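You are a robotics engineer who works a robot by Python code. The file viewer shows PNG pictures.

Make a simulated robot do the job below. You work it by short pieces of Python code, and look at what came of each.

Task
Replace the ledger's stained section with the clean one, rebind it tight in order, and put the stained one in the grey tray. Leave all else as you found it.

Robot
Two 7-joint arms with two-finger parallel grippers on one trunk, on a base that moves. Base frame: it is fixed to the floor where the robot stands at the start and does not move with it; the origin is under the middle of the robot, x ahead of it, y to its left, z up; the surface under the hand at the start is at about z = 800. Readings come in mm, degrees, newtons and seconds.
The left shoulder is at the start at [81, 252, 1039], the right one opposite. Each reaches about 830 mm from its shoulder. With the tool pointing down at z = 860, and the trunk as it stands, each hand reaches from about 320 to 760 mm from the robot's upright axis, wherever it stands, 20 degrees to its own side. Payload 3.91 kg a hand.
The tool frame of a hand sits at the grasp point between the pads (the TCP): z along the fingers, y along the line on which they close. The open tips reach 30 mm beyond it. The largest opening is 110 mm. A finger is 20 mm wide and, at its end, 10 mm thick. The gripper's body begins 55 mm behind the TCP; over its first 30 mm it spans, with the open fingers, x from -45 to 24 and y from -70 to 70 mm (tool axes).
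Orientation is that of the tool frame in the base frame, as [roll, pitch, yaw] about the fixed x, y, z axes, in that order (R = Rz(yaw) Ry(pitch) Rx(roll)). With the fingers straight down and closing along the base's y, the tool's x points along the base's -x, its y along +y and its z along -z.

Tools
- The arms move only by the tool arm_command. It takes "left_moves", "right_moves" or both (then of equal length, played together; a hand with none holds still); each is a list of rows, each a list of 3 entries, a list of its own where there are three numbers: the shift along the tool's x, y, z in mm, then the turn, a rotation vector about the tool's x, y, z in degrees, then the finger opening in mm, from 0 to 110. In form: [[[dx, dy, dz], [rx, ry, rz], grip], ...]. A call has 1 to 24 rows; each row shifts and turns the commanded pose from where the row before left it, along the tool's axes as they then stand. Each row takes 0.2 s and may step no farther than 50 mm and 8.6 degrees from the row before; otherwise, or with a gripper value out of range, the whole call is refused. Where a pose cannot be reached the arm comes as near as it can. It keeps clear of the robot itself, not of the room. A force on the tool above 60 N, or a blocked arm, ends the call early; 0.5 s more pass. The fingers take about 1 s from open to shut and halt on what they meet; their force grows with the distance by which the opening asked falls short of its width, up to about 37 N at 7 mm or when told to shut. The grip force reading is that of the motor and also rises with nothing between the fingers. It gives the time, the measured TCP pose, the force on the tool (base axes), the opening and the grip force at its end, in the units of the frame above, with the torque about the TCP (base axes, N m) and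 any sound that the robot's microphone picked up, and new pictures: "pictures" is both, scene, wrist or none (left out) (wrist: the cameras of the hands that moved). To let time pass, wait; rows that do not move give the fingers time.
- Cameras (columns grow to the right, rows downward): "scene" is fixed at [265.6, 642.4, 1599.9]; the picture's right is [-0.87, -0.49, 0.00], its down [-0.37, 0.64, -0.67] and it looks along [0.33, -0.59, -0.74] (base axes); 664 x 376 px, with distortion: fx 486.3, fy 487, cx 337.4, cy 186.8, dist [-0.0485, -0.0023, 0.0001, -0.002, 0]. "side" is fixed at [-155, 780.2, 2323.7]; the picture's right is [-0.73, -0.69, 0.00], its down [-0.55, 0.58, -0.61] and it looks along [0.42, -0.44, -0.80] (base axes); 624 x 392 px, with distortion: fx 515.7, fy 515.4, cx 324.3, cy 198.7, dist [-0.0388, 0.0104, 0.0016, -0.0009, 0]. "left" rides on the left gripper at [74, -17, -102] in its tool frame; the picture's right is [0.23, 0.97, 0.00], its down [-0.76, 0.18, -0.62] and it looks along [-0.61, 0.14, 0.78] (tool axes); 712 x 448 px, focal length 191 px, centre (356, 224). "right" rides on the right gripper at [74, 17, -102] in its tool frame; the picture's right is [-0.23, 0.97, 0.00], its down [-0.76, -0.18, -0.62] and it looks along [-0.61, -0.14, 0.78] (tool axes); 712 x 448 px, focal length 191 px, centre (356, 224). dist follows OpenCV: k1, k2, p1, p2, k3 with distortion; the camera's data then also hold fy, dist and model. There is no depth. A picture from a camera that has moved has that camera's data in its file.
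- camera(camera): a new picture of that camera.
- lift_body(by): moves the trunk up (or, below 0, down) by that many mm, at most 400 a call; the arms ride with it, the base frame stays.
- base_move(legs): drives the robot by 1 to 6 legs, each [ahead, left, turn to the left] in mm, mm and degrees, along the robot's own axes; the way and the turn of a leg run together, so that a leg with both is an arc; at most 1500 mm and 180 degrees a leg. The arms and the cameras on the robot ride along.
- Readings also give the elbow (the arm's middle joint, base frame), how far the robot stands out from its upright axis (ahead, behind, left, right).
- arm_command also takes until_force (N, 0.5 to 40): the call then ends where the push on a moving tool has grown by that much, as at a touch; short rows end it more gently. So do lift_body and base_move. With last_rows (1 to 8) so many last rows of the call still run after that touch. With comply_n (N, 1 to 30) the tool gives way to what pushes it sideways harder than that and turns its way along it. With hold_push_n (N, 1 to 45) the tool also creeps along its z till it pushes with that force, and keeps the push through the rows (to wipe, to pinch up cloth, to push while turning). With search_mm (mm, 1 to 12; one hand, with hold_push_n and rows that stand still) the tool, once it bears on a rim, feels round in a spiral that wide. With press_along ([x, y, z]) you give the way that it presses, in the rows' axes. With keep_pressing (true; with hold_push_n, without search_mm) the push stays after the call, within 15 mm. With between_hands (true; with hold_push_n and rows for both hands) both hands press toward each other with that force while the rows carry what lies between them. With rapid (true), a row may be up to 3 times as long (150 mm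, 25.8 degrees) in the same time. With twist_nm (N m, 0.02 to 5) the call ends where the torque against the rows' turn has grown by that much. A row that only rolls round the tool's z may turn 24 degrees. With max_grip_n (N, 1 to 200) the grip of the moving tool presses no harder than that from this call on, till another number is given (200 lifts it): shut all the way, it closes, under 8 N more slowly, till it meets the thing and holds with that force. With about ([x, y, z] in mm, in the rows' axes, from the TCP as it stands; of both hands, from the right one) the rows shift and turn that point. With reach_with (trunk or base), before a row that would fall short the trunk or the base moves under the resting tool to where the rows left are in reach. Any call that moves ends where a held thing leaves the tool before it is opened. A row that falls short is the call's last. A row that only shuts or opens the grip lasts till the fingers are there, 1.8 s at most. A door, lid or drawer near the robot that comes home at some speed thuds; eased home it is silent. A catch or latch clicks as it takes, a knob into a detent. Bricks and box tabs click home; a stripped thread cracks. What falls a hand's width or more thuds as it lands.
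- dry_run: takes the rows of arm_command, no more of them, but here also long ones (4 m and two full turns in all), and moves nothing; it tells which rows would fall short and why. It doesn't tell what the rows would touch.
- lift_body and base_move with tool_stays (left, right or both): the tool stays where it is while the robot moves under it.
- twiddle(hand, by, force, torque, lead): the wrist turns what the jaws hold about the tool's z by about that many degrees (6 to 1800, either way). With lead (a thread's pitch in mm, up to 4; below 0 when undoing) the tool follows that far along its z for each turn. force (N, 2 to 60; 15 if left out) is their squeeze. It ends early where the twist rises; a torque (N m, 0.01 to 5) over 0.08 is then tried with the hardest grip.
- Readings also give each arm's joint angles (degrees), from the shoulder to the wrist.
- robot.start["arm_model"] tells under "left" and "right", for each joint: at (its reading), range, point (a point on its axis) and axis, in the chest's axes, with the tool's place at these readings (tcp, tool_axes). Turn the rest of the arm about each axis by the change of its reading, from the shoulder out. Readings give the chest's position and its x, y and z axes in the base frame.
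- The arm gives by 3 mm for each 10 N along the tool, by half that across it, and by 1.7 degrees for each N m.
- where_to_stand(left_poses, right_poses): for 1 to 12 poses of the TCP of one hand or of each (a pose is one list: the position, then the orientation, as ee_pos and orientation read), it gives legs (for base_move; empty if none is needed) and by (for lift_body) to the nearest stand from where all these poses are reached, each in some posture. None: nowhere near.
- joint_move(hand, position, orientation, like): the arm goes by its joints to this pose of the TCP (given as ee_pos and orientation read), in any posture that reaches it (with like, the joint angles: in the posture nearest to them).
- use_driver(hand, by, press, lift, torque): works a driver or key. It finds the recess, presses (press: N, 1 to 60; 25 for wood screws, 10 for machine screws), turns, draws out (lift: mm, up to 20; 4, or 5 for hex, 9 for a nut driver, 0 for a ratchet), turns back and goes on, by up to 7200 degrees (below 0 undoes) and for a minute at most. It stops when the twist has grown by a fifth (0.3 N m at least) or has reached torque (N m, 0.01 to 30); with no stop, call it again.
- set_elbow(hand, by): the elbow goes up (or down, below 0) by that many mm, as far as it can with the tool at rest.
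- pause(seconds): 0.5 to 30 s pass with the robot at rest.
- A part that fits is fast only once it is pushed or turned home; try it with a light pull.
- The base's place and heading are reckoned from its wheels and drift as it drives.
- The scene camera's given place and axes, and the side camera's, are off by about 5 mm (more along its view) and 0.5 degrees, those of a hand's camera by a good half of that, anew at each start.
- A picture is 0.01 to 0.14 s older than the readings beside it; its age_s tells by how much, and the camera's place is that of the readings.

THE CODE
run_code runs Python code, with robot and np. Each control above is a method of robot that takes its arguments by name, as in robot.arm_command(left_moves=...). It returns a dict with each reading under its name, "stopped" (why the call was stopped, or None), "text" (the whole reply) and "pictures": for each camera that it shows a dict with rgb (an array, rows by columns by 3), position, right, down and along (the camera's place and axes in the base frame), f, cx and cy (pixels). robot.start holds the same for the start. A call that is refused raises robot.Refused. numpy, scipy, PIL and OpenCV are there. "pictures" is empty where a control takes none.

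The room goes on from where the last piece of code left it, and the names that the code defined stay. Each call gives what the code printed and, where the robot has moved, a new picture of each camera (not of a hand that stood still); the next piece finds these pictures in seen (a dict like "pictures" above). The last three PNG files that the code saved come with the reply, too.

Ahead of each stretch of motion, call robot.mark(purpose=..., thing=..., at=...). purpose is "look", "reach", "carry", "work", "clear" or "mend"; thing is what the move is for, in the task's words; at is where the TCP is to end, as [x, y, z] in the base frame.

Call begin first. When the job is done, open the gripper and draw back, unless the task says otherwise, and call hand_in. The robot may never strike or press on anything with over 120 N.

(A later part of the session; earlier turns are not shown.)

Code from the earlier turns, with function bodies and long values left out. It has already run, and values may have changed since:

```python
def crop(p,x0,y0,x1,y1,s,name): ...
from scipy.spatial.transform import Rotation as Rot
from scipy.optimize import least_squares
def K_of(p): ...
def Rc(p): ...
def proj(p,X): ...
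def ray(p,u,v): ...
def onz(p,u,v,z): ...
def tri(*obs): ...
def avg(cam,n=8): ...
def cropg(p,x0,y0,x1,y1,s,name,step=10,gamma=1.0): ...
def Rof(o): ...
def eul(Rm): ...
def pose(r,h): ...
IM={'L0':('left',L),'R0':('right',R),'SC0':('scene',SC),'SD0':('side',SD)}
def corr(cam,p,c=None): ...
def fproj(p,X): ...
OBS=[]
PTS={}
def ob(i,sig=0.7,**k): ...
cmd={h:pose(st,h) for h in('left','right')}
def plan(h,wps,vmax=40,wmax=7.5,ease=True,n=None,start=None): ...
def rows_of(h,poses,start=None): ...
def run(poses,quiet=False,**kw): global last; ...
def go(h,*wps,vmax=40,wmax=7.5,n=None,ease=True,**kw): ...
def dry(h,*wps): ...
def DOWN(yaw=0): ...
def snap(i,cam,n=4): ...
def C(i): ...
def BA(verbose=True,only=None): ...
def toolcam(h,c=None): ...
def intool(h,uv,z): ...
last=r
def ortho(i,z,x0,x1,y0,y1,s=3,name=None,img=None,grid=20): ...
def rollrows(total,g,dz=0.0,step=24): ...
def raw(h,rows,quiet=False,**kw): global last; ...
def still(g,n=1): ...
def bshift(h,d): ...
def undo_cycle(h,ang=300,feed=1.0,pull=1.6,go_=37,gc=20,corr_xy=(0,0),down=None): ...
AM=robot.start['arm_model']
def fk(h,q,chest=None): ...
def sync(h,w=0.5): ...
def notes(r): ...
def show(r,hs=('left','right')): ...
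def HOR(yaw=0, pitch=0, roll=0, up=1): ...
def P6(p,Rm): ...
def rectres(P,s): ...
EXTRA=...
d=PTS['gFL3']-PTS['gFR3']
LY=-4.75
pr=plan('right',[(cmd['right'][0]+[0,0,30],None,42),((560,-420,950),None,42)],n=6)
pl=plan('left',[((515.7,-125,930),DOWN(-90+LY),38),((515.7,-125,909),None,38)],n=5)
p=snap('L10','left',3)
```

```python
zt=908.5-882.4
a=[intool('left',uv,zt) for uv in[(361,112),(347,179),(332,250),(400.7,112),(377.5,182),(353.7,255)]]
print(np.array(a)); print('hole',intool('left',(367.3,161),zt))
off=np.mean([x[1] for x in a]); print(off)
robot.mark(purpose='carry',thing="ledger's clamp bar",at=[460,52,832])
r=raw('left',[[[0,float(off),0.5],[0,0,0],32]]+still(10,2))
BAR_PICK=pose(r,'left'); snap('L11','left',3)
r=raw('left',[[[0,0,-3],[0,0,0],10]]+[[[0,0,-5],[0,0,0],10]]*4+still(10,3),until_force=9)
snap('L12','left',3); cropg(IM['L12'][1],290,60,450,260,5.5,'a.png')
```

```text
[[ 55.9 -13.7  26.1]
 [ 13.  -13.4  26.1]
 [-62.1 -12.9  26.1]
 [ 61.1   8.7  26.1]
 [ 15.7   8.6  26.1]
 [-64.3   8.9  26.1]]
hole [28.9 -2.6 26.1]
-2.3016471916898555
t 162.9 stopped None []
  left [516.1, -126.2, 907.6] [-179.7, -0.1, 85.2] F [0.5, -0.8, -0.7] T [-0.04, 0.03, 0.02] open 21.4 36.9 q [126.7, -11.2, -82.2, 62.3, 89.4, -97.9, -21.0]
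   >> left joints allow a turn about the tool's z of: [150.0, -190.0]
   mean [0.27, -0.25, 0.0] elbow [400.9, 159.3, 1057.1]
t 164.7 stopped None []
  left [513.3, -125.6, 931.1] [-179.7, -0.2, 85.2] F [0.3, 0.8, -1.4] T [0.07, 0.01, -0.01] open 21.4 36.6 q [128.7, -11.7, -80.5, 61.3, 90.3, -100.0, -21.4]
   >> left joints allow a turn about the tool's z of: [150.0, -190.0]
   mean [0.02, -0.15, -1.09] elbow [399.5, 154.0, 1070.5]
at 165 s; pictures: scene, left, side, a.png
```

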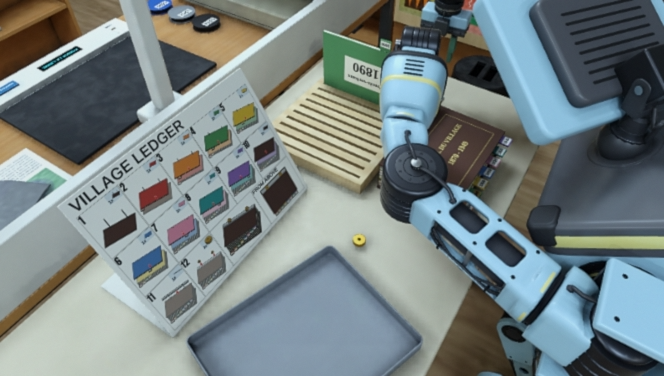

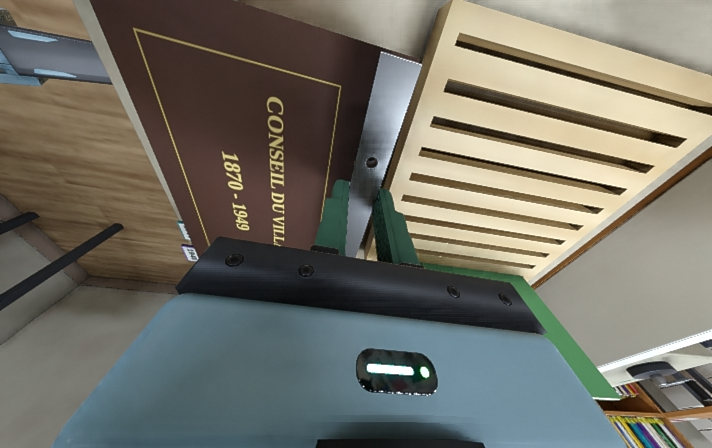

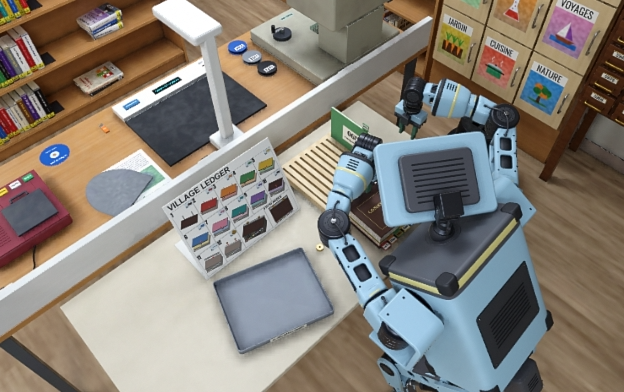

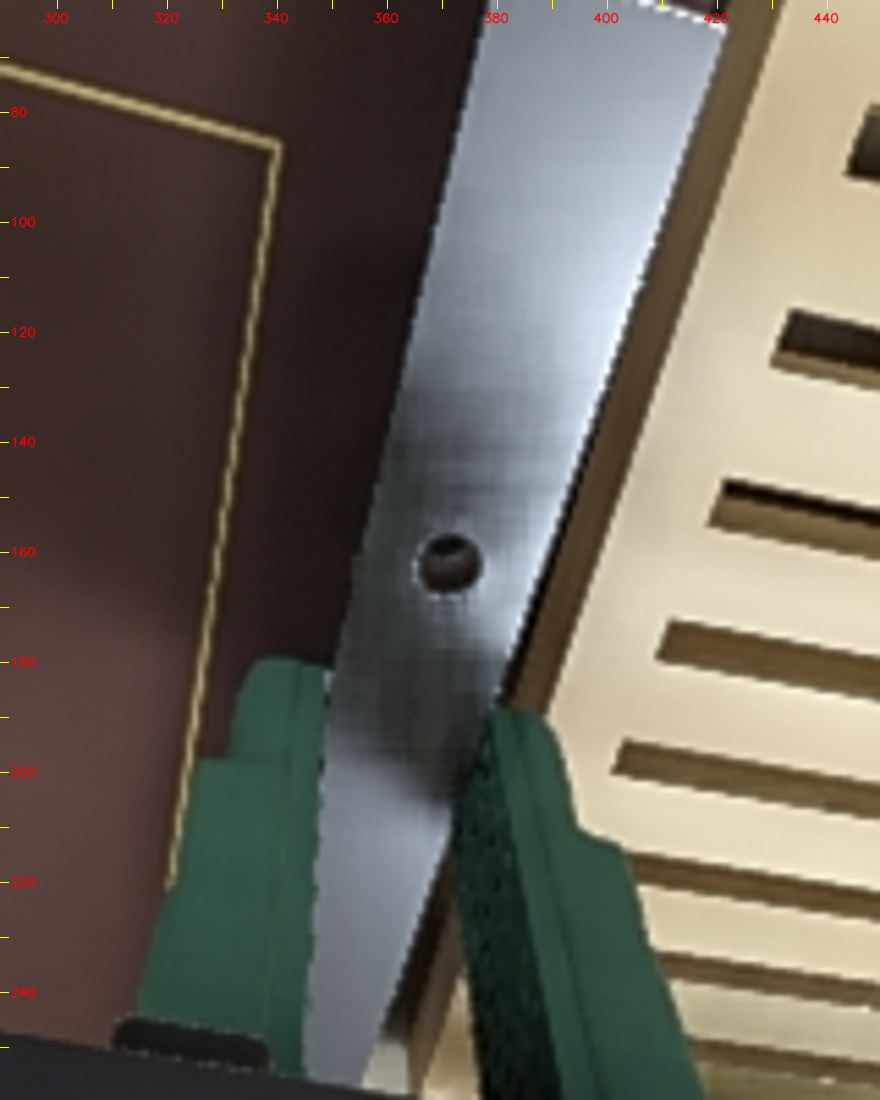

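```python
sync('left',0.5)
r=go('left',((513,-112,942),None),((505,-45,944),DOWN(-86)),((460,28,930),DOWN(-42)),((422,52,875),DOWN(-5)),((420,52,840),DOWN(-3)),wmax=8)
r=raw('left',[[[0,0,1.5],[0,0,0],10] for _ in range(9)],until_force=3.0)
```

```text
t 168.1 stopped None []
  left [418.5, 52.3, 838.6] [180.0, -0.1, 177.1] F [-1.0, -0.1, -1.2] T [0.01, 0.06, 0.0] open 21.4 36.9 q [119.5, 23.9, -86.6, 115.3, 87.3, -93.1, 88.4]
   >> left joints allow a turn about the tool's z of: [260.0, -80.0]
t 170.1 stopped stopped in row 8 (left hand): the force on the tool changed by as much as was asked; the commanded pose now lies on the row's line, as far along as the tool got []
  left [420.7, 51.2, 832.1] [-179.9, -0.1, 177.0] F [0.5, 0.6, 0.3] T [0.01, 0.02, -0.01] open 21.4 37.0 q [118.7, 24.0, -87.1, 115.2, 86.3, -92.6, 88.1]
   >> left joints allow a turn about the tool's z of: [260.0, -80.0]
   >> stopped in row 8 (left hand): the force on the tool changed by as much as was asked; the commanded pose now lies on the row's line, as far along as the tool got
   mean None elbow [396.4, 357.2, 1008.7]
at 170 s; pictures: scene, left, side
```

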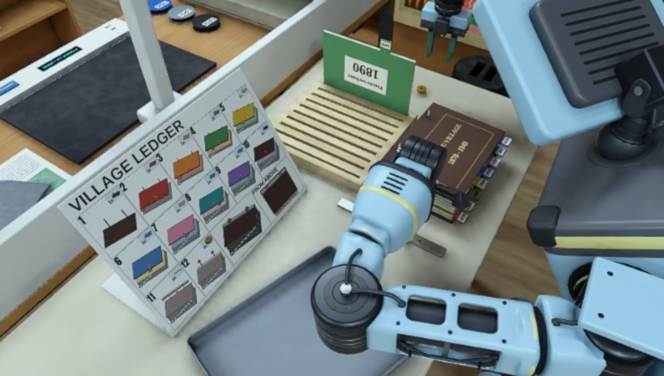

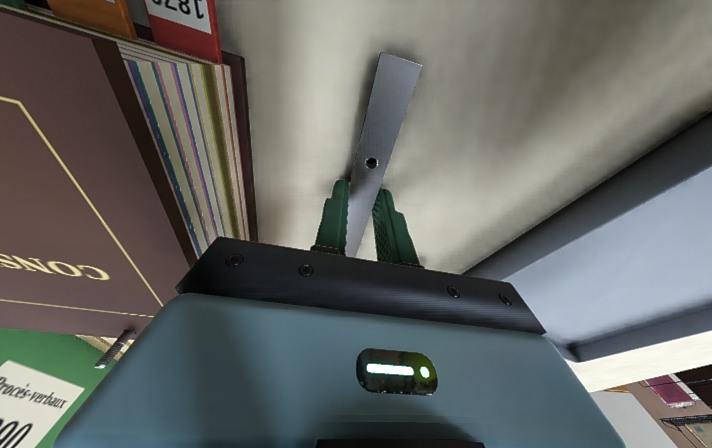

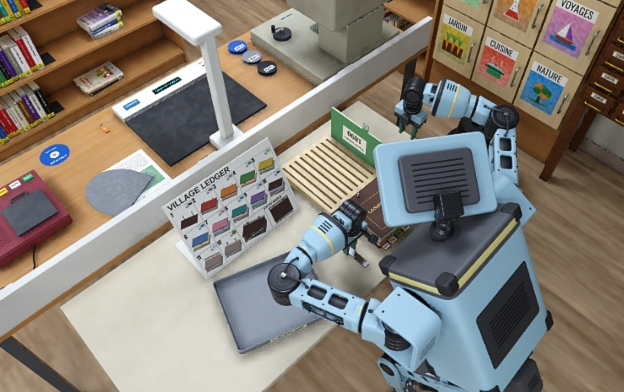

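```python
BAR_PARK=pose(last,'left')
p=snap('L13','left',4); cropg(p,0,0,280,200,4.4,'a.png',gamma=0.7)
ps=snap('SC2','scene',8); cropg(ps,440,115,525,230,10,'b.png',step=5,gamma=0.75)
pr=snap('R7','right',4)
cropg(p,0,230,200,400,6,'c.png')
```

```text
at 170 s; pictures: a.png, b.png, c.png
```

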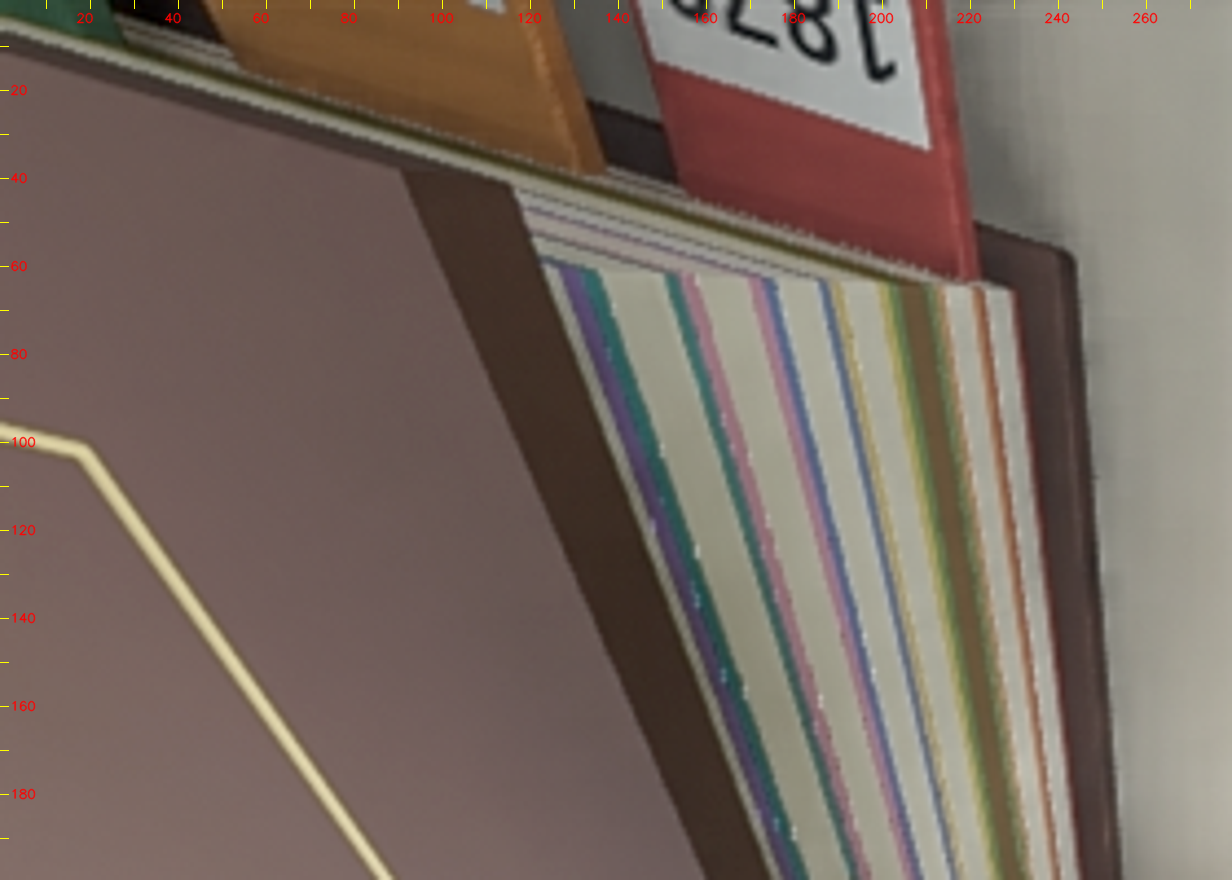

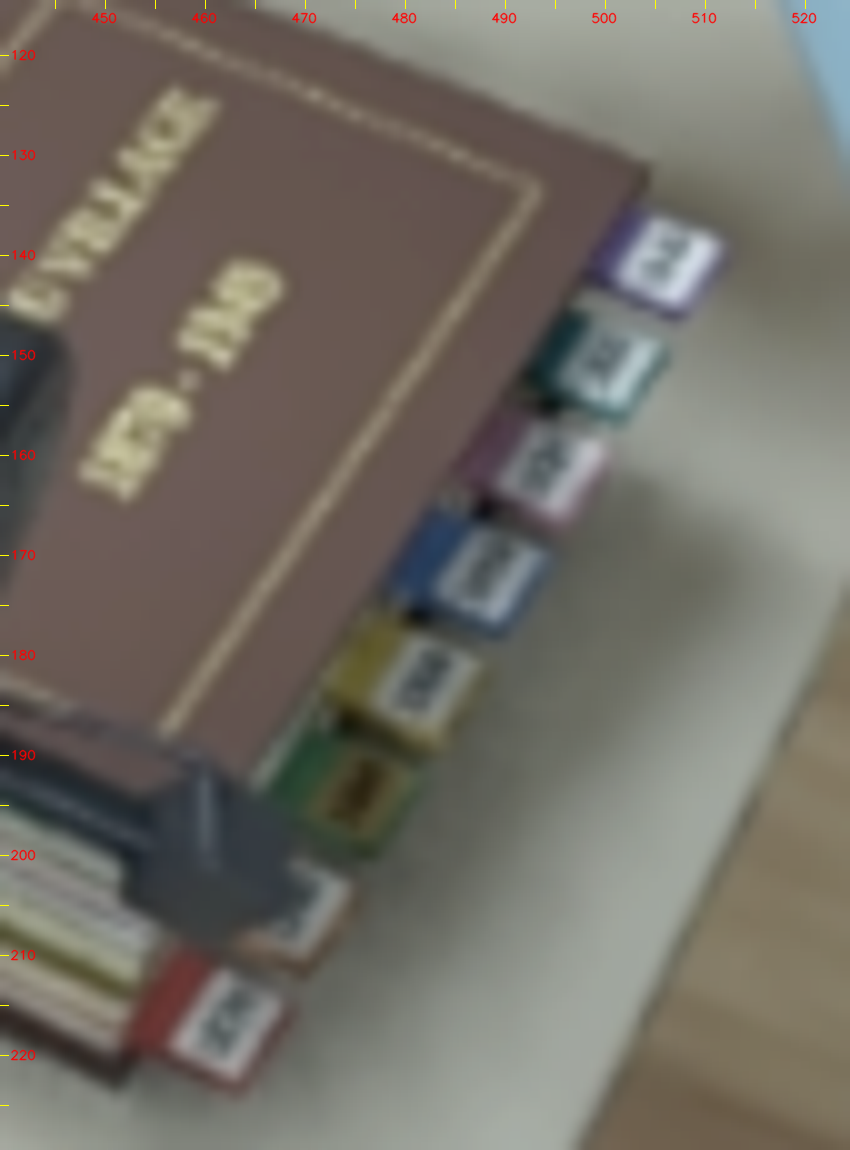

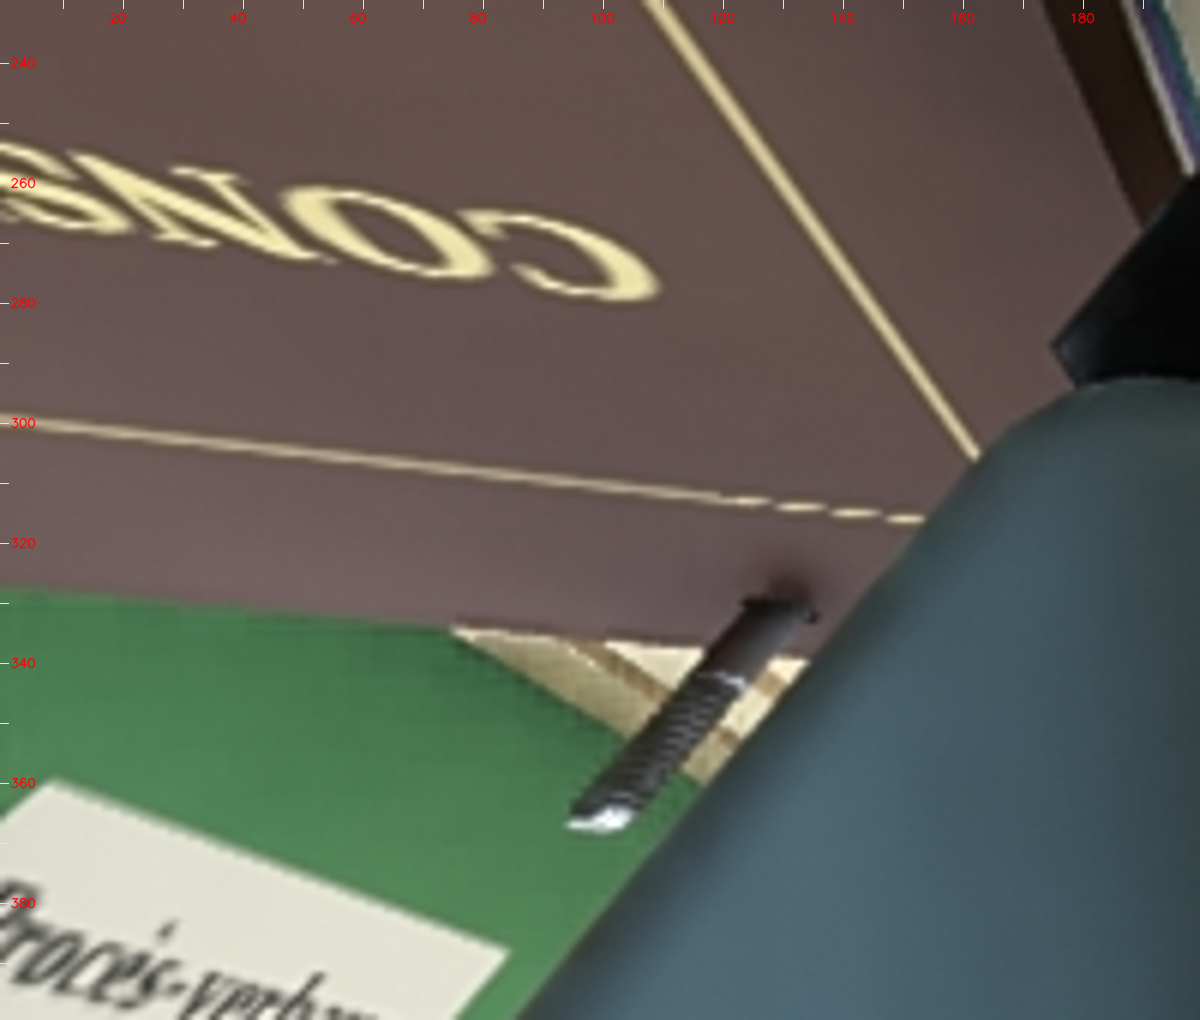

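```python
ob('L13',0.6,gNL3=(19,102.3),cNL3=(90.5,37.7),tipL=(99.5,366.3))
ob('SC2',0.5,gNR3=(493.5,133),cNR3=(504.7,131))
EXTRA.append(lambda P:(P['cNR3'][2]-P['gFL'][2])/0.4)
BA(only=['gFL3','gFR3','gNL3','gNR3','tipL','holeL','cFL3','cFR3','cNL3','cNR3'])
d=PTS['gFL3']-PTS['gFR3']+PTS['gNL3']-PTS['gNR3']; LY=np.degrees(np.arctan2(-d[0],d[1])); print('yaw',LY)
def Rz(a): return Rot.from_euler('z',a,degrees=True).as_matrix()
GC=np.mean([PTS[n] for n in('gFL3','gFR3','gNL3','gNR3')],0); GC[2]=0
def toL(X): return (np.atleast_2d(X)-GC)@Rz(LY)
def frL(X): return np.array(X,float)@Rz(LY).T+GC
for n in ['gFL3','gNR3','tipL','cFL3','cFR3','cNL3','cNR3']: print(n,toL(PTS[n]))
def onplane(q,uv,axis,val):
    o=toL(q['position'])[0]; d=ray(q,*uv)@Rz(LY); return o+d*(val-o[axis])/d[axis]
q=C('L13'); yl=toL(PTS['cNL3'])[0][1]
print('cover bottom corner',onplane(q,(115.5,41.5),1,yl),'back top',onplane(q,(241,56),1,yl),'back bottom',onplane(q,(244.3,59),1,yl))
for dy in(2,3,4,5):
    print(dy,[onplane(q,uv,1,yl-dy)[[0,2]].round(1).tolist() for uv in[(131,60.3),(154,61.5),(173.5,62.5),(188.3,63.3),(201.5,63.7),(212.3,64.3),(222,65),(230.3,65.5)]])
q=C('SC2')
tabs=[(512.5,139.5),(507.7,146),(506.7,150),(502,156.7),(500.5,160.5),(495.7,167),(494.5,171.3),(489.7,178),(488.3,182.3),(483.3,189.3),(481.7,193),(476.7,200),(475.3,204.5),(470,211.7),(468.5,216),(463.3,223.5)]
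for i,uv in enumerate(tabs): print(i//2,onplane(q,uv,2,868-8*(i//2)))
q=C('L13'); print('red tab root',[onplane(q,uv,2,812) for uv in[(218,62),(155,42),(211,33.5),(149,13.5)]],'orange',[onplane(q,uv,2,820) for uv in[(131,38),(53,14)]])
print('table edge',toL([onz(C('L9'),*uv,800) for uv in[(104,0),(166,165),(199,253)]]),toL([onz(C('SC2'),*uv,800) for uv in[(496,229),(524,172)]]))
```

```text
left [0.05, 0.1, 0.03, -3.38, -1.72, 1.28]
right [0.45, 0.14, -0.1, 2.04, 3.67, 3.15]
scene [0.11, -0.56, 0.45, 3.07, -0.18, -11.27]
side [0.25, 0.07, 0.08, -0.9, 0.22, 2.8]
L0 [0.04, 0.04, -0.03, -0.11, 0.1, 0.02]
L1 [0.05, 0.0, -0.1, 1.35, 0.14, -1.67]
L13 [-0.01, -0.02, 0.01, -0.05, 0.44, 0.54]
L2 [-0.01, 0.05, -0.03, -0.41, 0.26, -0.91]
L8 [-0.03, -0.0, 0.02, -0.16, -0.12, -0.47]
L9 [-0.0, -0.03, 0.07, -0.4, -0.72, 0.5]
R0 [0.05, 0.0, -0.0, 0.36, 0.5, 0.1]
R1 [-0.03, -0.03, 0.02, 0.09, -0.23, -0.25]
R3 [0.02, 0.08, 0.02, -0.17, 0.02, 0.38]
R6 [-0.03, -0.0, -0.05, 0.36, -0.57, -0.08]
cFL3 [537.7 -40.  875.1]
cFR3 [ 517.6 -295.7  875.1]
cNL3 [352.5 -24.5 874.8]
cNR3 [ 332.3 -282.4  875.1]
gFL3 [490.8 -60.4 875.1]
gFR3 [ 473.7 -270.9  875. ]
gNL3 [369.3 -50.5 875.1]
gNR3 [ 352.2 -261.2  875.2]
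holeL [517.8 -97.9 882.6]
tipL [517.9 -98.4 895.1]
big [('R0', 'barRn', [1.8, 1.5]), ('L1', 'barRf', [-2.3, -1.1]), ('L0', '(10, -55, 30)', [1.9, -0.2]), ('L0', '(-10, -55, 30)', [1.5, 1.1]), ('R0', '(-10, -55, 30)', [0.2, 2.2]), ('R0', '(10, 55, 30)', [-1.3, -1.3]), ('L1', '(10, -23.7, 30)', [1.8, -0.8]), ('L1', '(10, 23.7, 30)', [-0.1, -1.7]), ('L1', '(-10, 23.7, 30)', [-1.4, 0.1]), ('L2', '(10, -20.4, 30)', [2.2, 1.1]), ('L2', '(-10, 20.4, 30)', [-1.2, 1.7]), ('R3', '(-10, -22, 30)', [1.6, 2.5])] cost 57.7
yaw -4.637199395953047
gFL3 [[ 60.9 105.7 875.1]]
gNR3 [[ -60.9 -105.7  875.2]]
tipL [[ 91.   69.9 895.1]]
cFL3 [[106.1 129.7 875.1]]
cFR3 [[ 106.7 -126.7  875.1]]
cNL3 [[-79.8 130.2 874.8]]
cNR3 [[ -79.1 -128.5  875.1]]
cover bottom corner [-79.7 130.2 869.3] back top [-80.3 130.2 804.7] back bottom [-79.2 130.2 801.3]
2 [[-75.7, 864.6], [-75.8, 857.1], [-75.8, 849.2], [-75.8, 841.9], [-75.9, 834.3], [-75.9, 827.1], [-75.8, 819.6], [-75.8, 812.2]]
3 [[-75.5, 863.5], [-75.5, 855.8], [-75.5, 847.8], [-75.5, 840.4], [-75.6, 832.7], [-75.6, 825.3], [-75.6, 817.7], [-75.6, 810.2]]
4 [[-75.3, 862.4], [-75.3, 854.5], [-75.3, 846.4], [-75.3, 838.9], [-75.4, 831.0], [-75.4, 823.5], [-75.4, 815.8], [-75.3, 808.2]]
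5 [[-75.1, 861.2], [-75.1, 853.3], [-75.1, 845.0], [-75.1, 837.4], [-75.2, 829.4], [-75.2, 821.8], [-75.1, 813.9], [-75.1, 806.2]]
0 [-103.4 -119.7  868. ]
0 [-102.2  -92.1  868. ]
1 [-103.8  -87.6  860. ]
1 [-102.9  -60.5  860. ]
2 [-103.3  -55.9  852. ]
2 [-102.1  -30.1  852. ]
3 [-103.7  -24.5  844. ]
3 [-102.7    1.   844. ]
4 [-103.8    6.7  836. ]
4 [-102.8   32.5  836. ]
5 [-102.9   36.8  828. ]
5 [-101.9   61.8  828. ]
6 [-103.3   67.9  820. ]
6 [-102.   93.  820.]
7 [-102.9   98.7  812. ]
7 [-102.1  123.6  812. ]
red tab root [array([-75.6, 122.5, 812. ]), array([-75.9,  95.6, 812. ]), array([-85.5, 121.2, 812. ]), array([-85.4,  96.5, 812. ])] orange [array([-75.5,  92.3, 820. ]), array([-75.6,  64.9, 820. ])]
table edge [[-164.4   97.4  800. ]
 [-158.7  -55.7  800. ]
 [-152.1 -234.6  800. ]] [[-163.8   87.4  800. ]
 [-155.3 -110.   800. ]]
at 170 s; pictures: none, as the robot has not moved
```

```python
robot.mark(purpose='clear',thing="ledger's clamp bar",at=[440,120,960])
r=raw('left',still(38),quiet=True)
r=go('left',(cmd['left'][0]+[0,0,30],None,42),((440,110,965),DOWN(-70),64),wmax=8)
snap('L14','left',3); snap('SC3','scene',8); snap('SD3','side',8)
robot.mark(purpose='reach',thing="ledger's sections above the stained one",at=[210,-20,965])
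r=robot.base_move(legs=[[-235,-130,0]]); last=r; show(r); print(r['robot x, y, heading'],r['chest position'])
cmd['left']=pose(r,'left'); cmd['right']=pose(r,'right')
```

```text
t 173.4 stopped None []
  left [438.3, 109.3, 966.8] [179.6, 0.1, 109.8] F [-0.3, -1.0, -0.7] T [0.0, 0.02, 0.0] open 63.2 0.1 q [132.0, 32.4, -79.0, 113.6, 102.6, -101.2, 13.0]
   >> left joints allow a turn about the tool's z of: [180.0, -160.0]
t 175.6 stopped None []
  left [207.6, -20.4, 964.7] [179.8, 0.0, 109.7] F [0.2, -0.6, 0.4] T [-0.01, 0.02, 0.0] open 63.2 0.1 q [132.0, 32.3, -79.0, 113.5, 102.7, -101.3, 13.1]
  right [325.2, -550.1, 949.4] [-179.8, 0.1, -85.8] F [-0.1, 0.8, 0.5] T [0.02, 0.01, 0.01] open 41.5 0.1 q [-31.3, 122.2, 69.9, 83.9, 102.9, -92.9, -70.4]
[-235.1, -127.8, -0.4] [-169.6, -129.7, 1051.0]
at 176 s; pictures: scene, right, left, side
```

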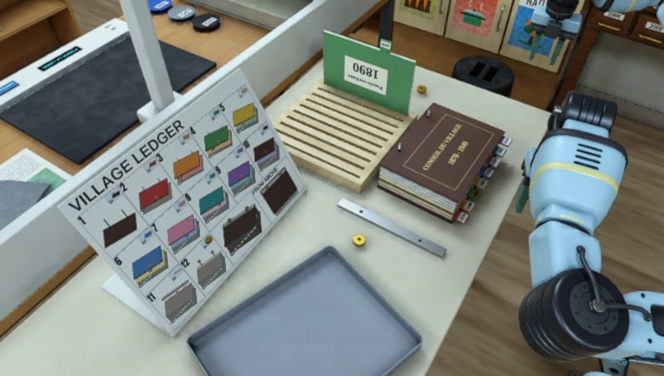

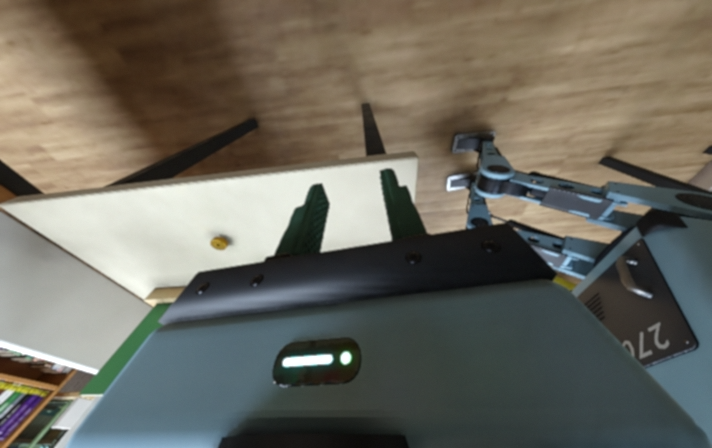

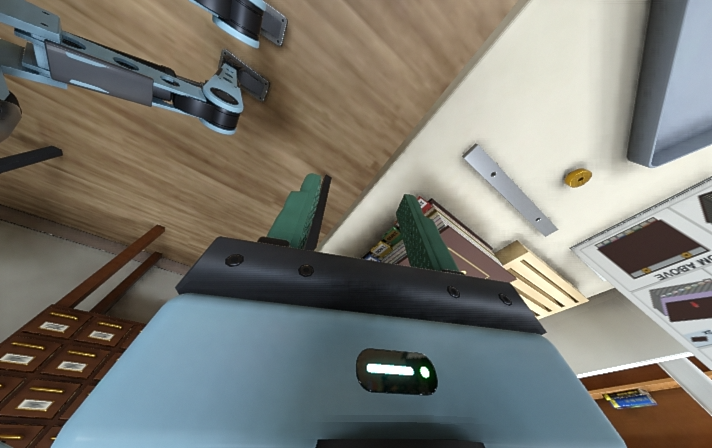

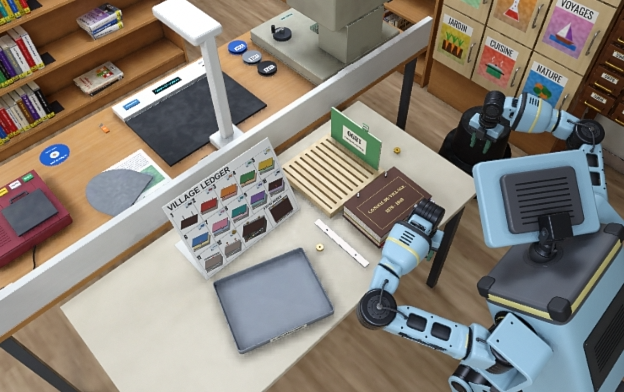

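```python
snap('SC4','scene',10); snap('L15','left',3); snap('R8','right',3)
q=toolcam('left')
for uv in[(338,179),(331,177),(324,179.5),(320.5,195),(312,195),(307.5,212),(297,240),(328,250)]:
    d=ray(q,*uv);o=q['position'];print(uv,o+d*(10-o[0])/d[0])
def tip2tcp(tip,Rm): return np.array(tip,float)-30*Rm[:,2]
RL=HOR(LY-30,0,up=1); RR=HOR(LY+13,0,up=-1)
hookL=tip2tcp(frL((-85,9,826+35)),RL); preL=hookL-45*RL[:,2]
clampR=tip2tcp(frL((-31,-10,873)),RR); preR=clampR-95*RR[:,2]
print(hookL,preL,clampR,preR)
dry('left',((235,-40,930),HOR(-20,50,up=1)),(preL,RL),(hookL,RL),(hookL+[0,0,25],RL))
dry('right',((280,-400,930),HOR(4,45,up=-1)),(preR+[0,-60,0],RR),(preR,RR),(clampR,RR))
print(robot.where_to_stand(left_poses=[P6(hookL,RL)],right_poses=[P6(clampR,RR)])['text'])
```

```text
(338, 179) [ 10.  -19.7  29.1]
(331, 177) [ 10.  -25.   29.9]
(324, 179.5) [ 10.  -29.3  23.7]
(320.5, 195) [ 10.  -28.6   2.3]
(312, 195) [ 10.  -33.5   0.4]
(307.5, 212) [ 10.  -32.7 -17.3]
(297, 240) [ 10.  -33.  -39.1]
(328, 250) [ 10.  -18.8 -42.1]
[ 312.8 -127.9  861. ] [ 275.8 -102.3  861. ] [ 360.1 -172.6  873. ] [ 266.1 -186.4  873. ]
every row is in reach
right hand would fall short: row 3, 4 (row 3: joint 1, 2 at its end (1 is at the shoulder); short by 41.0 mm and 0.0 degrees; another posture of the arm reaches the last pose; with reach_with the robot looks for a place from which the rows are in reach)
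legs: []
by: 0.0
at 176 s; pictures: scene, side
```

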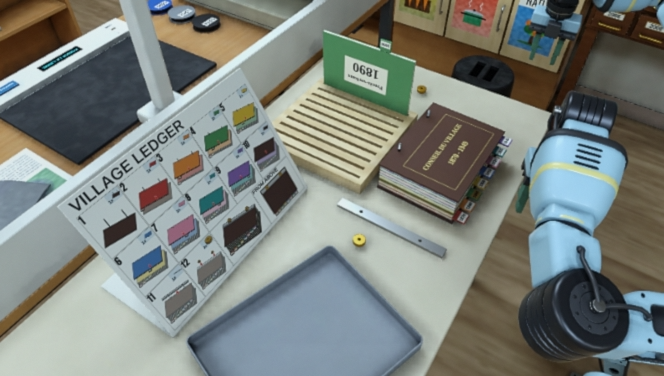

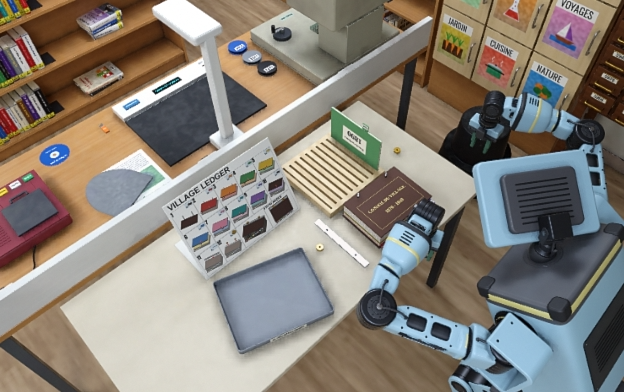

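```python
def ik(h,p,Rm,q0,qref=None,w=0.02,chest=None):
    rg=np.array(AM[h]['range']); qref=rg.mean(1) if qref is None else np.array(qref,float)
    def f(q):
        t,Rt,_=fk(h,q,chest); return np.r_[(t-p),np.degrees(Rot.from_matrix(Rm.T@Rt).as_rotvec())*3,w*(q-qref)]
    s=least_squares(f,np.clip(q0,rg[:,0]+.1,rg[:,1]-.1),bounds=(rg[:,0],rg[:,1])); return s.x,np.linalg.norm(f(s.x)[:6])
rng=np.random.default_rng(0); rg=np.array(AM['right']['range'])
tgt=preR+[-10,-70,15]
sols=[]
for k in range(30):
    q,e=ik('right',tgt,RR,rng.uniform(rg[:,0],rg[:,1]))
    if e<1 and not any(np.abs(q-s).max()<8 for s in sols): sols.append(q)
for q in sols: print(q,fk('right',q)[2][3])
qn=np.array(last['right_joint angles']); print('now',qn,last['right_elbow'])
ql,e=ik('left',hookL,RL,[60,10,-30,100,0,0,0]); print('left',ql,e,fk('left',ql)[2][3])
```

```text
[ 42.7  25.6 -40.9 138.  -34.8 -58.4 -40.7] [ -83.  -508.   738.8]
[ 27.4   1.8 -23.4 138.  158.1  43.6 105.4] [-161.8 -380.   705.9]
[ -53.1  147.    50.3  138.   157.3  100.9 -152.9] [ 137.6 -544.9 1037.9]
[ -53.1  147.    50.3  138.1  -22.7 -100.9   27. ] [ 137.6 -544.8 1037.9]
now [-31.3 122.2  69.9  83.9 102.9 -92.9 -70.4] [31.5, -650.2, 1118.1]
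left [ 61.2  24.2 -52.9 117.5 -17.8 -35.7 -38.6] 0.016173590122360165 [  9.9 236.5 771. ]
at 176 s; pictures: none, as the robot has not moved
```

```python
qA=np.array([42.7,25.6,-40.9,138,-34.8,-58.4,-40.7])
def body_pts(t,Rm,g=40):
    return np.array([t+Rm@np.array(x) for x in[(0,g/2+10,30),(0,-g/2-10,30),(22,58,-55),(-22,58,-55),(22,-58,-55),(-22,-58,-55),(100,17,-110)]])
for tg,Rt in [((256,-256,888),RR),((250,-330,930),RR),((250,-400,950),HOR(5,10,up=-1))]:
    q1,e=ik('right',np.array(tg,float),Rt,qA); print(tg,q1,round(e,1))
    for f in np.linspace(0,1,9):
        t,Rm,J=fk('right',qn+f*(q1-qn)); print('   ',t,'low',body_pts(t,Rm)[:,2].min().round(),'z',Rm[:,2].round(2).tolist(),'elbow',J[3])
for nm,tg,Rt in [('clamp',clampR,RR),('lift',clampR+[0,0,80],RR),('park',(232,-452,824),RR),('parkout',(170,-462,824),RR),('green',frL((-112,46.4,827)),HOR(LY,up=-1))]:
    q1,e=ik('right',np.array(tg,float),Rt,qA); print(nm,q1,round(e,1),fk('right',q1)[2][3])
```

```text
(256, -256, 888) [ 42.7  25.5 -41.  138.  -34.9 -58.4 -40.8] 0.0
    [ 323.6 -551.8  948.5] low 918.0 z [0.0, 0.0, -1.0] elbow [  31.4 -649.1 1116.1]
    [ 285.7 -673.   919.6] low 888.0 z [0.08, -0.25, -0.96] elbow [ -32.1 -686.2 1103.9]
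    [ 235.6 -752.6  874.6] low 842.0 z [0.12, -0.43, -0.9] elbow [ -91.9 -708.7 1069.6]
    [ 196.8 -778.4  813. ] low 779.0 z [0.17, -0.52, -0.84] elbow [-139.9 -714.8 1016.4]
    [ 186.4 -746.6  748.2] low 713.0 z [0.3, -0.53, -0.8] elbow [-169.4 -703.4  950.8]
    [ 207.2 -660.9  704. ] low 665.0 z [0.5, -0.45, -0.74] elbow [-176.8 -675.   881.3]
    [ 245.  -533.7  706.1] low 666.0 z [0.73, -0.29, -0.62] elbow [-162.  -631.   817.5]
    [ 271.5 -388.1  769.8] low 731.0 z [0.93, -0.07, -0.37] elbow [-128.5 -574.   767.8]
    [ 256. -256.  888.] low 830.0 z [0.99, 0.15, 0.0] elbow [ -83.  -507.6  738.6]
(250, -330, 930) [ 41.3  38.1 -28.6 144.  -22.2 -55.3 -38.4] 11.2
    [ 323.6 -551.8  948.5] low 918.0 z [0.0, 0.0, -1.0] elbow [  31.4 -649.1 1116.1]
    [ 295.1 -652.2  929.5] low 897.0 z [0.11, -0.23, -0.97] elbow [ -25.  -682.2 1109. ]
    [ 259.1 -720.3  899.1] low 865.0 z [0.18, -0.39, -0.9] elbow [ -78.7 -704.4 1083.1]
    [ 231.4 -746.5  856.9] low 821.0 z [0.28, -0.48, -0.83] elbow [-123.  -714.4 1040.5]
    [ 223.3 -726.7  812.2] low 775.0 z [0.41, -0.49, -0.77] elbow [-152.8 -711.4  985.6]
    [ 236.5 -662.6  782. ] low 742.0 z [0.6, -0.41, -0.69] elbow [-164.4 -695.2  924.7]
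    [ 260.8 -562.5  785.3] low 745.0 z [0.8, -0.26, -0.55] elbow [-156.8 -666.3  864.8]
    [ 275.8 -443.3  834.1] low 793.0 z [0.95, -0.06, -0.31] elbow [-131.3 -626.   813. ]
    [ 258.6 -329.1  925.4] low 866.0 z [0.99, 0.15, 0.03] elbow [ -92.1 -576.1  775.2]
(250, -400, 950) [ 43.4  54.6 -14.7 144.    6.5 -58.1 -37.9] 27.2
    [ 323.6 -551.8  948.5] low 918.0 z [0.0, 0.0, -1.0] elbow [  31.4 -649.1 1116.1]
    [ 302.7 -626.5  944.2] low 911.0 z [0.12, -0.18, -0.98] elbow [ -16.6 -676.5 1116.5]
    [ 278.1 -679.6  931. ] low 896.0 z [0.22, -0.31, -0.92] elbow [ -62.5 -697.2 1101.5]
    [ 258.5 -704.7  908.8] low 871.0 z [0.32, -0.39, -0.86] elbow [-101.6 -710.2 1072.2]
    [ 250.6 -698.3  882.9] low 844.0 z [0.45, -0.4, -0.8] elbow [-129.6 -714.9 1031.7]
    [ 256.4 -659.7  863.4] low 823.0 z [0.6, -0.35, -0.72] elbow [-143.4 -711.   984. ]
    [ 270.7 -592.   862.1] low 821.0 z [0.77, -0.23, -0.6] elbow [-141.5 -698.5  934.1]
    [ 281.7 -502.9  888. ] low 848.0 z [0.91, -0.06, -0.41] elbow [-123.8 -677.6  887.4]
    [ 274.  -404.9  943.4] low 894.0 z [0.98, 0.14, -0.15] elbow [ -92.4 -648.9  848.8]
clamp [ 57.1  10.2 -44.8 111.9 -37.4 -52.9 -38.2] 0.0 [  -2.1 -420.4  744.8]
lift [ 68.5  11.4 -46.7 117.7 -26.9 -65.6 -42.7] 0.0 [  52.4 -426.8  781. ]
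park [  7.2  42.6   0.1 133.5 -31.6 -20.8 -22. ] 0.0 [-236.9 -606.4  806.9]
parkout [ -8.7  34.9  11.3 139.9 -31.  -12.2 -26.2] 0.0 [-314.2 -576.2  820.4]
green [ 47.5  -6.8 -49.9 100.5 -68.  -60.6 -28.5] 0.0 [ -55.8 -319.9  726.6]
at 176 s; pictures: none, as the robot has not moved
```

```python
r=robot.lift_body(by=100,tool_stays='left'); last=r; show(r); print(r['chest position'],r['chest axes'],r['trunk travel left (down, up)'])
cmd['left']=pose(r,'left'); cmd['right']=pose(r,'right')
qn=np.array(last['right_joint angles'])
for tg,Rt in [((256,-300,900),RR),((250,-380,960),HOR(8,15,up=-1)),((250,-420,990),HOR(8,25,up=-1))]:
    q1,e=ik('right',np.array(tg,float),Rt,qA); print(tg,q1,round(e,1))
    for f in np.linspace(0,1,7):
        t,Rm,J=fk('right',qn+f*(q1-qn)); print('   ',t,'low',body_pts(t,Rm)[:,2].min().round(),'elbow',J[3])
for nm,tg,Rt in [('pre',preR,RR),('clamp',clampR,RR),('lift',clampR+[0,0,80],RR),('over',(232,-452,900),RR),('park',(232,-452,824),RR),('parkout',(170,-462,824),RR),('green',frL((-112,46.4,827)),HOR(LY,up=-1))]:
    q1,e=ik('right',np.array(tg,float),Rt,qA); print(nm,q1,round(e,1),fk('right',q1)[2][3])
for nm,tg,Rt in [('hook',hookL,RL),('green',frL((-112,46.4,827)),HOR(LY,up=1)),('tray',(380,425,850),HOR(-21,11,up=1))]:
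    q1,e=ik('left',np.array(tg,float),Rt,ql); print(nm,q1,round(e,1),fk('left',q1)[2][3])
```

```text
t 177.6 stopped None []
  left [207.6, -20.7, 965.0] [179.9, -0.1, 109.7] F [-0.3, -0.9, 0.7] T [0.02, -0.02, -0.01] open 63.2 0.1 q [118.0, 33.0, -88.4, 113.5, 91.7, -91.7, 10.5]
  right [325.2, -550.0, 1048.9] [-179.7, 0.1, -85.8] F [-1.0, 0.1, 0.5] T [0.02, 0.01, -0.01] open 41.5 0.0 q [-25.5, 130.3, 46.6, 78.9, 115.6, -82.8, -76.0]
[-186.9, -129.1, 1147.1] [[0.8933, -0.0036, -0.4494], [0.0041, 1.0, 0.0], [0.4494, -0.0018, 0.8933]] [-402.0, 113.0]
(256, -300, 900) [ 23.9  28.6 -32.1 126.8 -44.1 -38.4 -27.9] 0.0
    [ 324.7 -551.2 1048.9] low 1019.0 elbow [  24.8 -621.6 1263.9]
    [ 274.2 -713.8  994.2] low 961.0 elbow [ -51.2 -680.6 1226.6]
    [ 215.4 -792.3  914.6] low 880.0 elbow [-120.9 -710.9 1160.2]
    [ 189.9 -772.7  824.3] low 787.0 elbow [-171.5 -709.  1073.6]
    [ 209.4 -660.3  764.1] low 724.0 elbow [-194.7 -674.8  980.6]
    [ 248.2 -484.   782.4] low 743.0 elbow [-189.  -611.7  897. ]
    [ 256. -300.  900.] low 842.0 elbow [-159.7 -526.4  837.4]
(250, -380, 960) [ 38.   57.2 -32.4 140.9  -6.8 -58.1 -27.1] 0.0
    [ 324.7 -551.2 1048.9] low 1019.0 elbow [  24.8 -621.6 1263.9]
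    [ 278.4 -668.  1020. ] low 988.0 elbow [ -38.7 -667.4 1249.6]
    [ 234.3 -727.6  973.6] low 940.0 elbow [ -95.  -698.6 1210.4]
    [ 215.2 -720.9  918.6] low 882.0 elbow [-134.7 -713.1 1151.5]
    [ 226.6 -648.8  880.2] low 841.0 elbow [-151.  -709.9 1081.7]
    [ 250.2 -524.9  888.6] low 847.0 elbow [-141.5 -689.2 1011.9]
    [ 250. -380.  960.] low 918.0 elbow [-108.5 -652.3  952.9]
(250, -420, 990) [ 47.6  70.6 -30.5 142.   18.1 -60.2 -28. ] 0.0
    [ 324.7 -551.2 1048.9] low 1019.0 elbow [  24.8 -621.6 1263.9]
    [ 284.2 -645.5 1038.7] low 1006.0 elbow [ -34.8 -660.5 1261.8]
    [ 246.3 -696.4 1011.2] low 977.0 elbow [ -87.8 -689.7 1236.4]
    [ 227.8 -696.   973.5] low 936.0 elbow [-125.5 -707.9 1192.1]
    [ 233.1 -643.2  944.3] low 904.0 elbow [-141.6 -714.1 1136.5]
    [ 249.5 -545.1  945.4] low 904.0 elbow [-133.4 -708.  1079.3]
    [ 250. -420.  990.] low 950.0 elbow [-102.5 -690.1 1030.4]
pre [ 29.   11.5 -42.8 114.  -58.3 -41.  -27.2] 0.0 [-135.2 -427.8  809.1]
clamp [ 42.8   6.9 -41.2  97.1 -54.  -37.2 -24.3] 0.0 [ -56.3 -402.1  824.7]
lift [ 50.8  10.2 -44.8 107.1 -39.2 -49.4 -34.7] 0.0 [ -15.5 -420.   844.5]
over [  3.8  39.5  -2.2 128.1 -33.3 -17.4 -22.5] 0.0 [-243.3 -591.8  889.3]
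park [  3.7  24.5   0.7 115.6 -34.4  -1.4 -32.8] 0.0 [-261.1 -519.2  847.8]
parkout [ -0.5  60.3 -24.8 121.6 -85.8 -41.3  37.2] 0.0 [-227.2 -663.9  969.4]
green [ 42.5  -3.8 -53.5  83.5 -75.9 -58.6  -6.9] 0.0 [ -62.8 -335.7  825. ]
hook [ 44.3  18.5 -47.7 102.  -33.1 -18.  -32.5] 0.0 [-51.2 207.2 836.6]
green [ 36.8   5.5 -46.3  95.  -70.2 -43.3 -11.7] 0.0 [-88.9 132.7 813.6]
tray [ 48.5  59.1 -27.1  60.8 -21.4  33.  -10.9] 0.0 [-74.4 401.1 978.5]
at 178 s; pictures: scene, right, side
```

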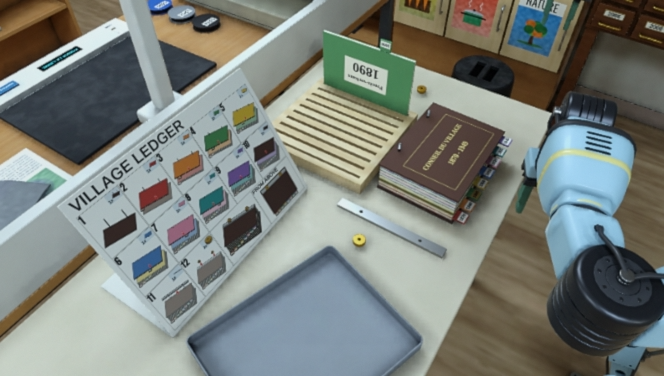

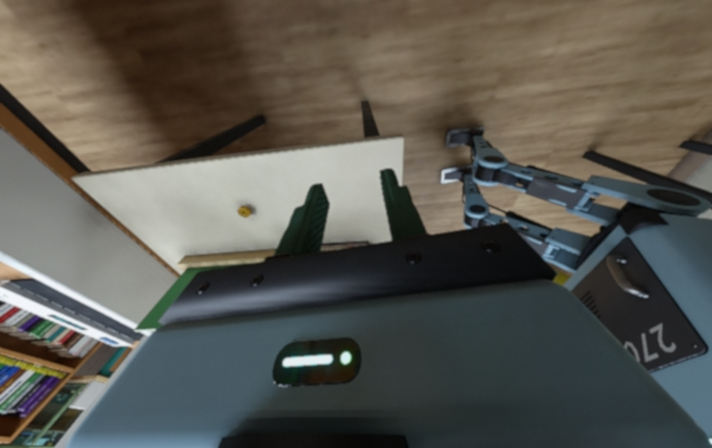

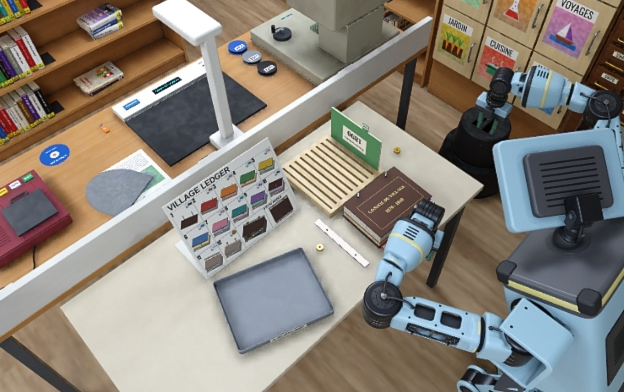

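```python
dry('right',((280,-400,960),HOR(4,45,up=-1)),(preR+[0,-60,0],RR),(preR,RR),(clampR,RR),(clampR+[0,0,80],RR),((232,-452,900),RR),((232,-452,824),RR))
dry('left',((235,-40,930),HOR(-20,50,up=1)),(preL,RL),(hookL,RL),(hookL+[0,0,25],RL))
```

```text
right hand would fall short: row 2, 3, 4, 5, 6 (row 2: joint 1, 2 at its end (1 is at the shoulder); short by 33.0 mm and 9.0 degrees; another posture of the arm reaches the last pose; with reach_with the robot looks for a place from which the rows are in reach)
every row is in reach
at 178 s; pictures: scene, side
```

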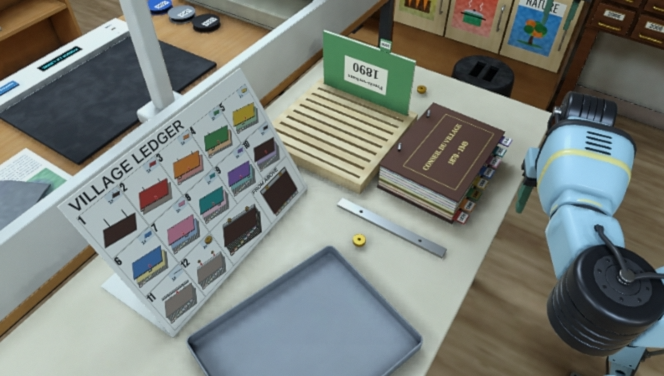

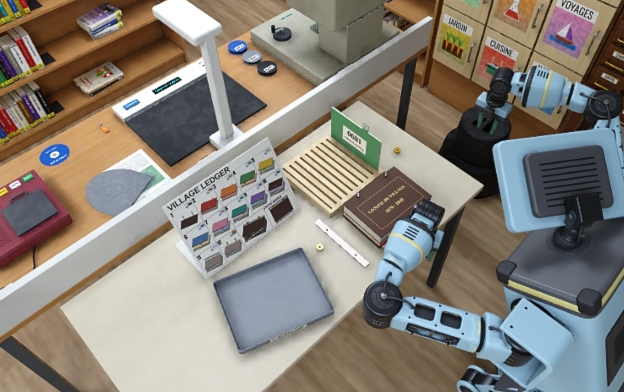

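```python
robot.mark(purpose='reach',thing="ledger's sections above the stained one",at=[255,-420,990])
Rt=HOR(8,25,up=-1)
r=robot.joint_move(hand='right',position=[255,-420,990],orientation=eul(Rt).tolist(),like=[47.6,68,-31,141,16,-60,-28]); last=r; show(r); print(r['right_elbow'])
cmd['right']=(np.array([255,-420,990.]),Rt); sync('right',0.3)
dry('right',(preR+[0,-60,10],RR),(preR,RR),(clampR,RR),(clampR+[0,0,80],RR),((300,-440,940),RR),((232,-452,870),RR),((232,-452,824),RR),((170,-462,824),RR))
```

```text
t 181.2 stopped None []
  left [206.7, -20.0, 965.4] [179.8, 0.0, 109.7] F [-0.3, 0.5, 0.5] T [0.03, -0.05, 0.02] open 63.2 0.1 q [118.0, 33.0, -88.5, 113.5, 91.7, -91.7, 10.5]
  right [254.3, -419.5, 990.1] [-115.1, 0.1, -82.1] F [0.1, 0.0, -1.4] T [-0.05, -0.02, 0.01] open 41.5 0.0 q [47.9, 69.3, -30.3, 141.1, 18.6, -60.4, -29.3]
[-100.5, -687.6, 1025.3]
every row is in reach
at 181 s; pictures: scene, right, side
```

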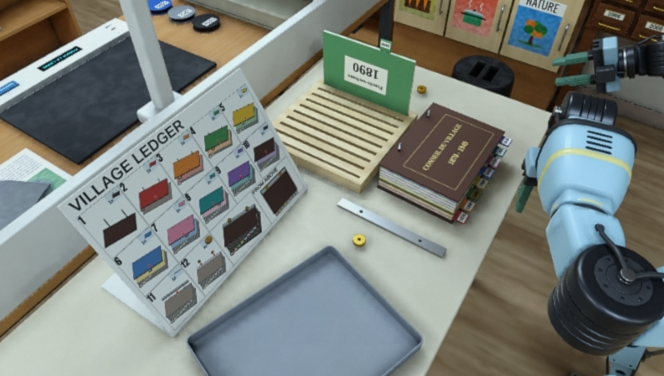

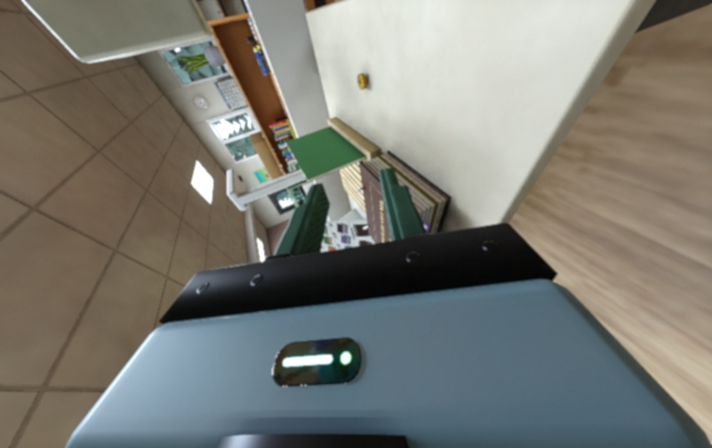

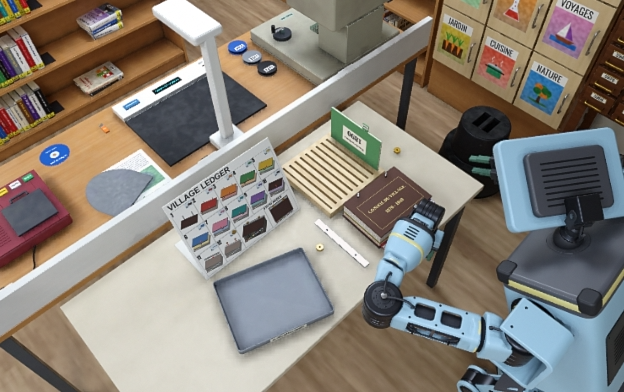

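```python
RL=HOR(LY-30,0,up=1); RR=HOR(LY+13,4,up=-1)
hookL=tip2tcp(frL((-85,9,829+38)),RL); preL=hookL-45*RL[:,2]
clampR=tip2tcp(frL((-42,-12,873)),RR); preR=clampR-88*RR[:,2]
print(preL,preR)
sync('left',0.5)
robot.mark(purpose='reach',thing="yellow 1900 tab, above the stained section",at=hookL.round().tolist())
pl=plan('left',[((225,-45,935),HOR(-28,45,up=1),76),(preL,RL,76)],n=16,wmax=8)
pr=plan('right',[((258,-300,925),HOR(8,10,up=-1),60),(preR,RR,60)],n=16)
print(max(np.linalg.norm(r_[1]) for r_ in rows_of('left',pl)))
r=run({'left':pl+[pl[-1]],'right':pr+[pr[-1]]})
snap('L16','left',4); snap('R9','right',4)
def rot90(p,k): return np.ascontiguousarray(np.rot90(p['rgb'],k))
cropg(IM['L16'][1],220,30,480,260,4.5,'a.png',gamma=0.8); cropg(IM['R9'][1],240,30,500,260,4.5,'b.png',gamma=0.8)
```

```text
[ 275.8 -102.3  867. ] [ 262.2 -186.4  881.2]
7.4362154097363256
t 184.9 stopped None []
  left [276.2, -102.3, 867.6] [89.8, -0.1, 55.2] F [-0.5, -0.2, -0.7] T [0.03, 0.02, 0.01] open 75.2 0.0 q [79.5, 36.0, -97.5, 110.9, -52.9, -49.4, 19.5]
  right [261.9, -187.4, 880.5] [-94.4, -0.1, -81.8] F [0.1, -0.7, -0.6] T [-0.03, -0.02, -0.01] open 59.7 0.1 q [39.6, 20.0, -54.5, 117.7, -49.1, -56.5, -24.2]
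   >> left joints allow a turn about the tool's z of: [220.0, -310.0]
   >> right joints allow a turn about the tool's z of: [110.0, -220.0]
at 185 s; pictures: scene, right, left, side, a.png, b.png
```

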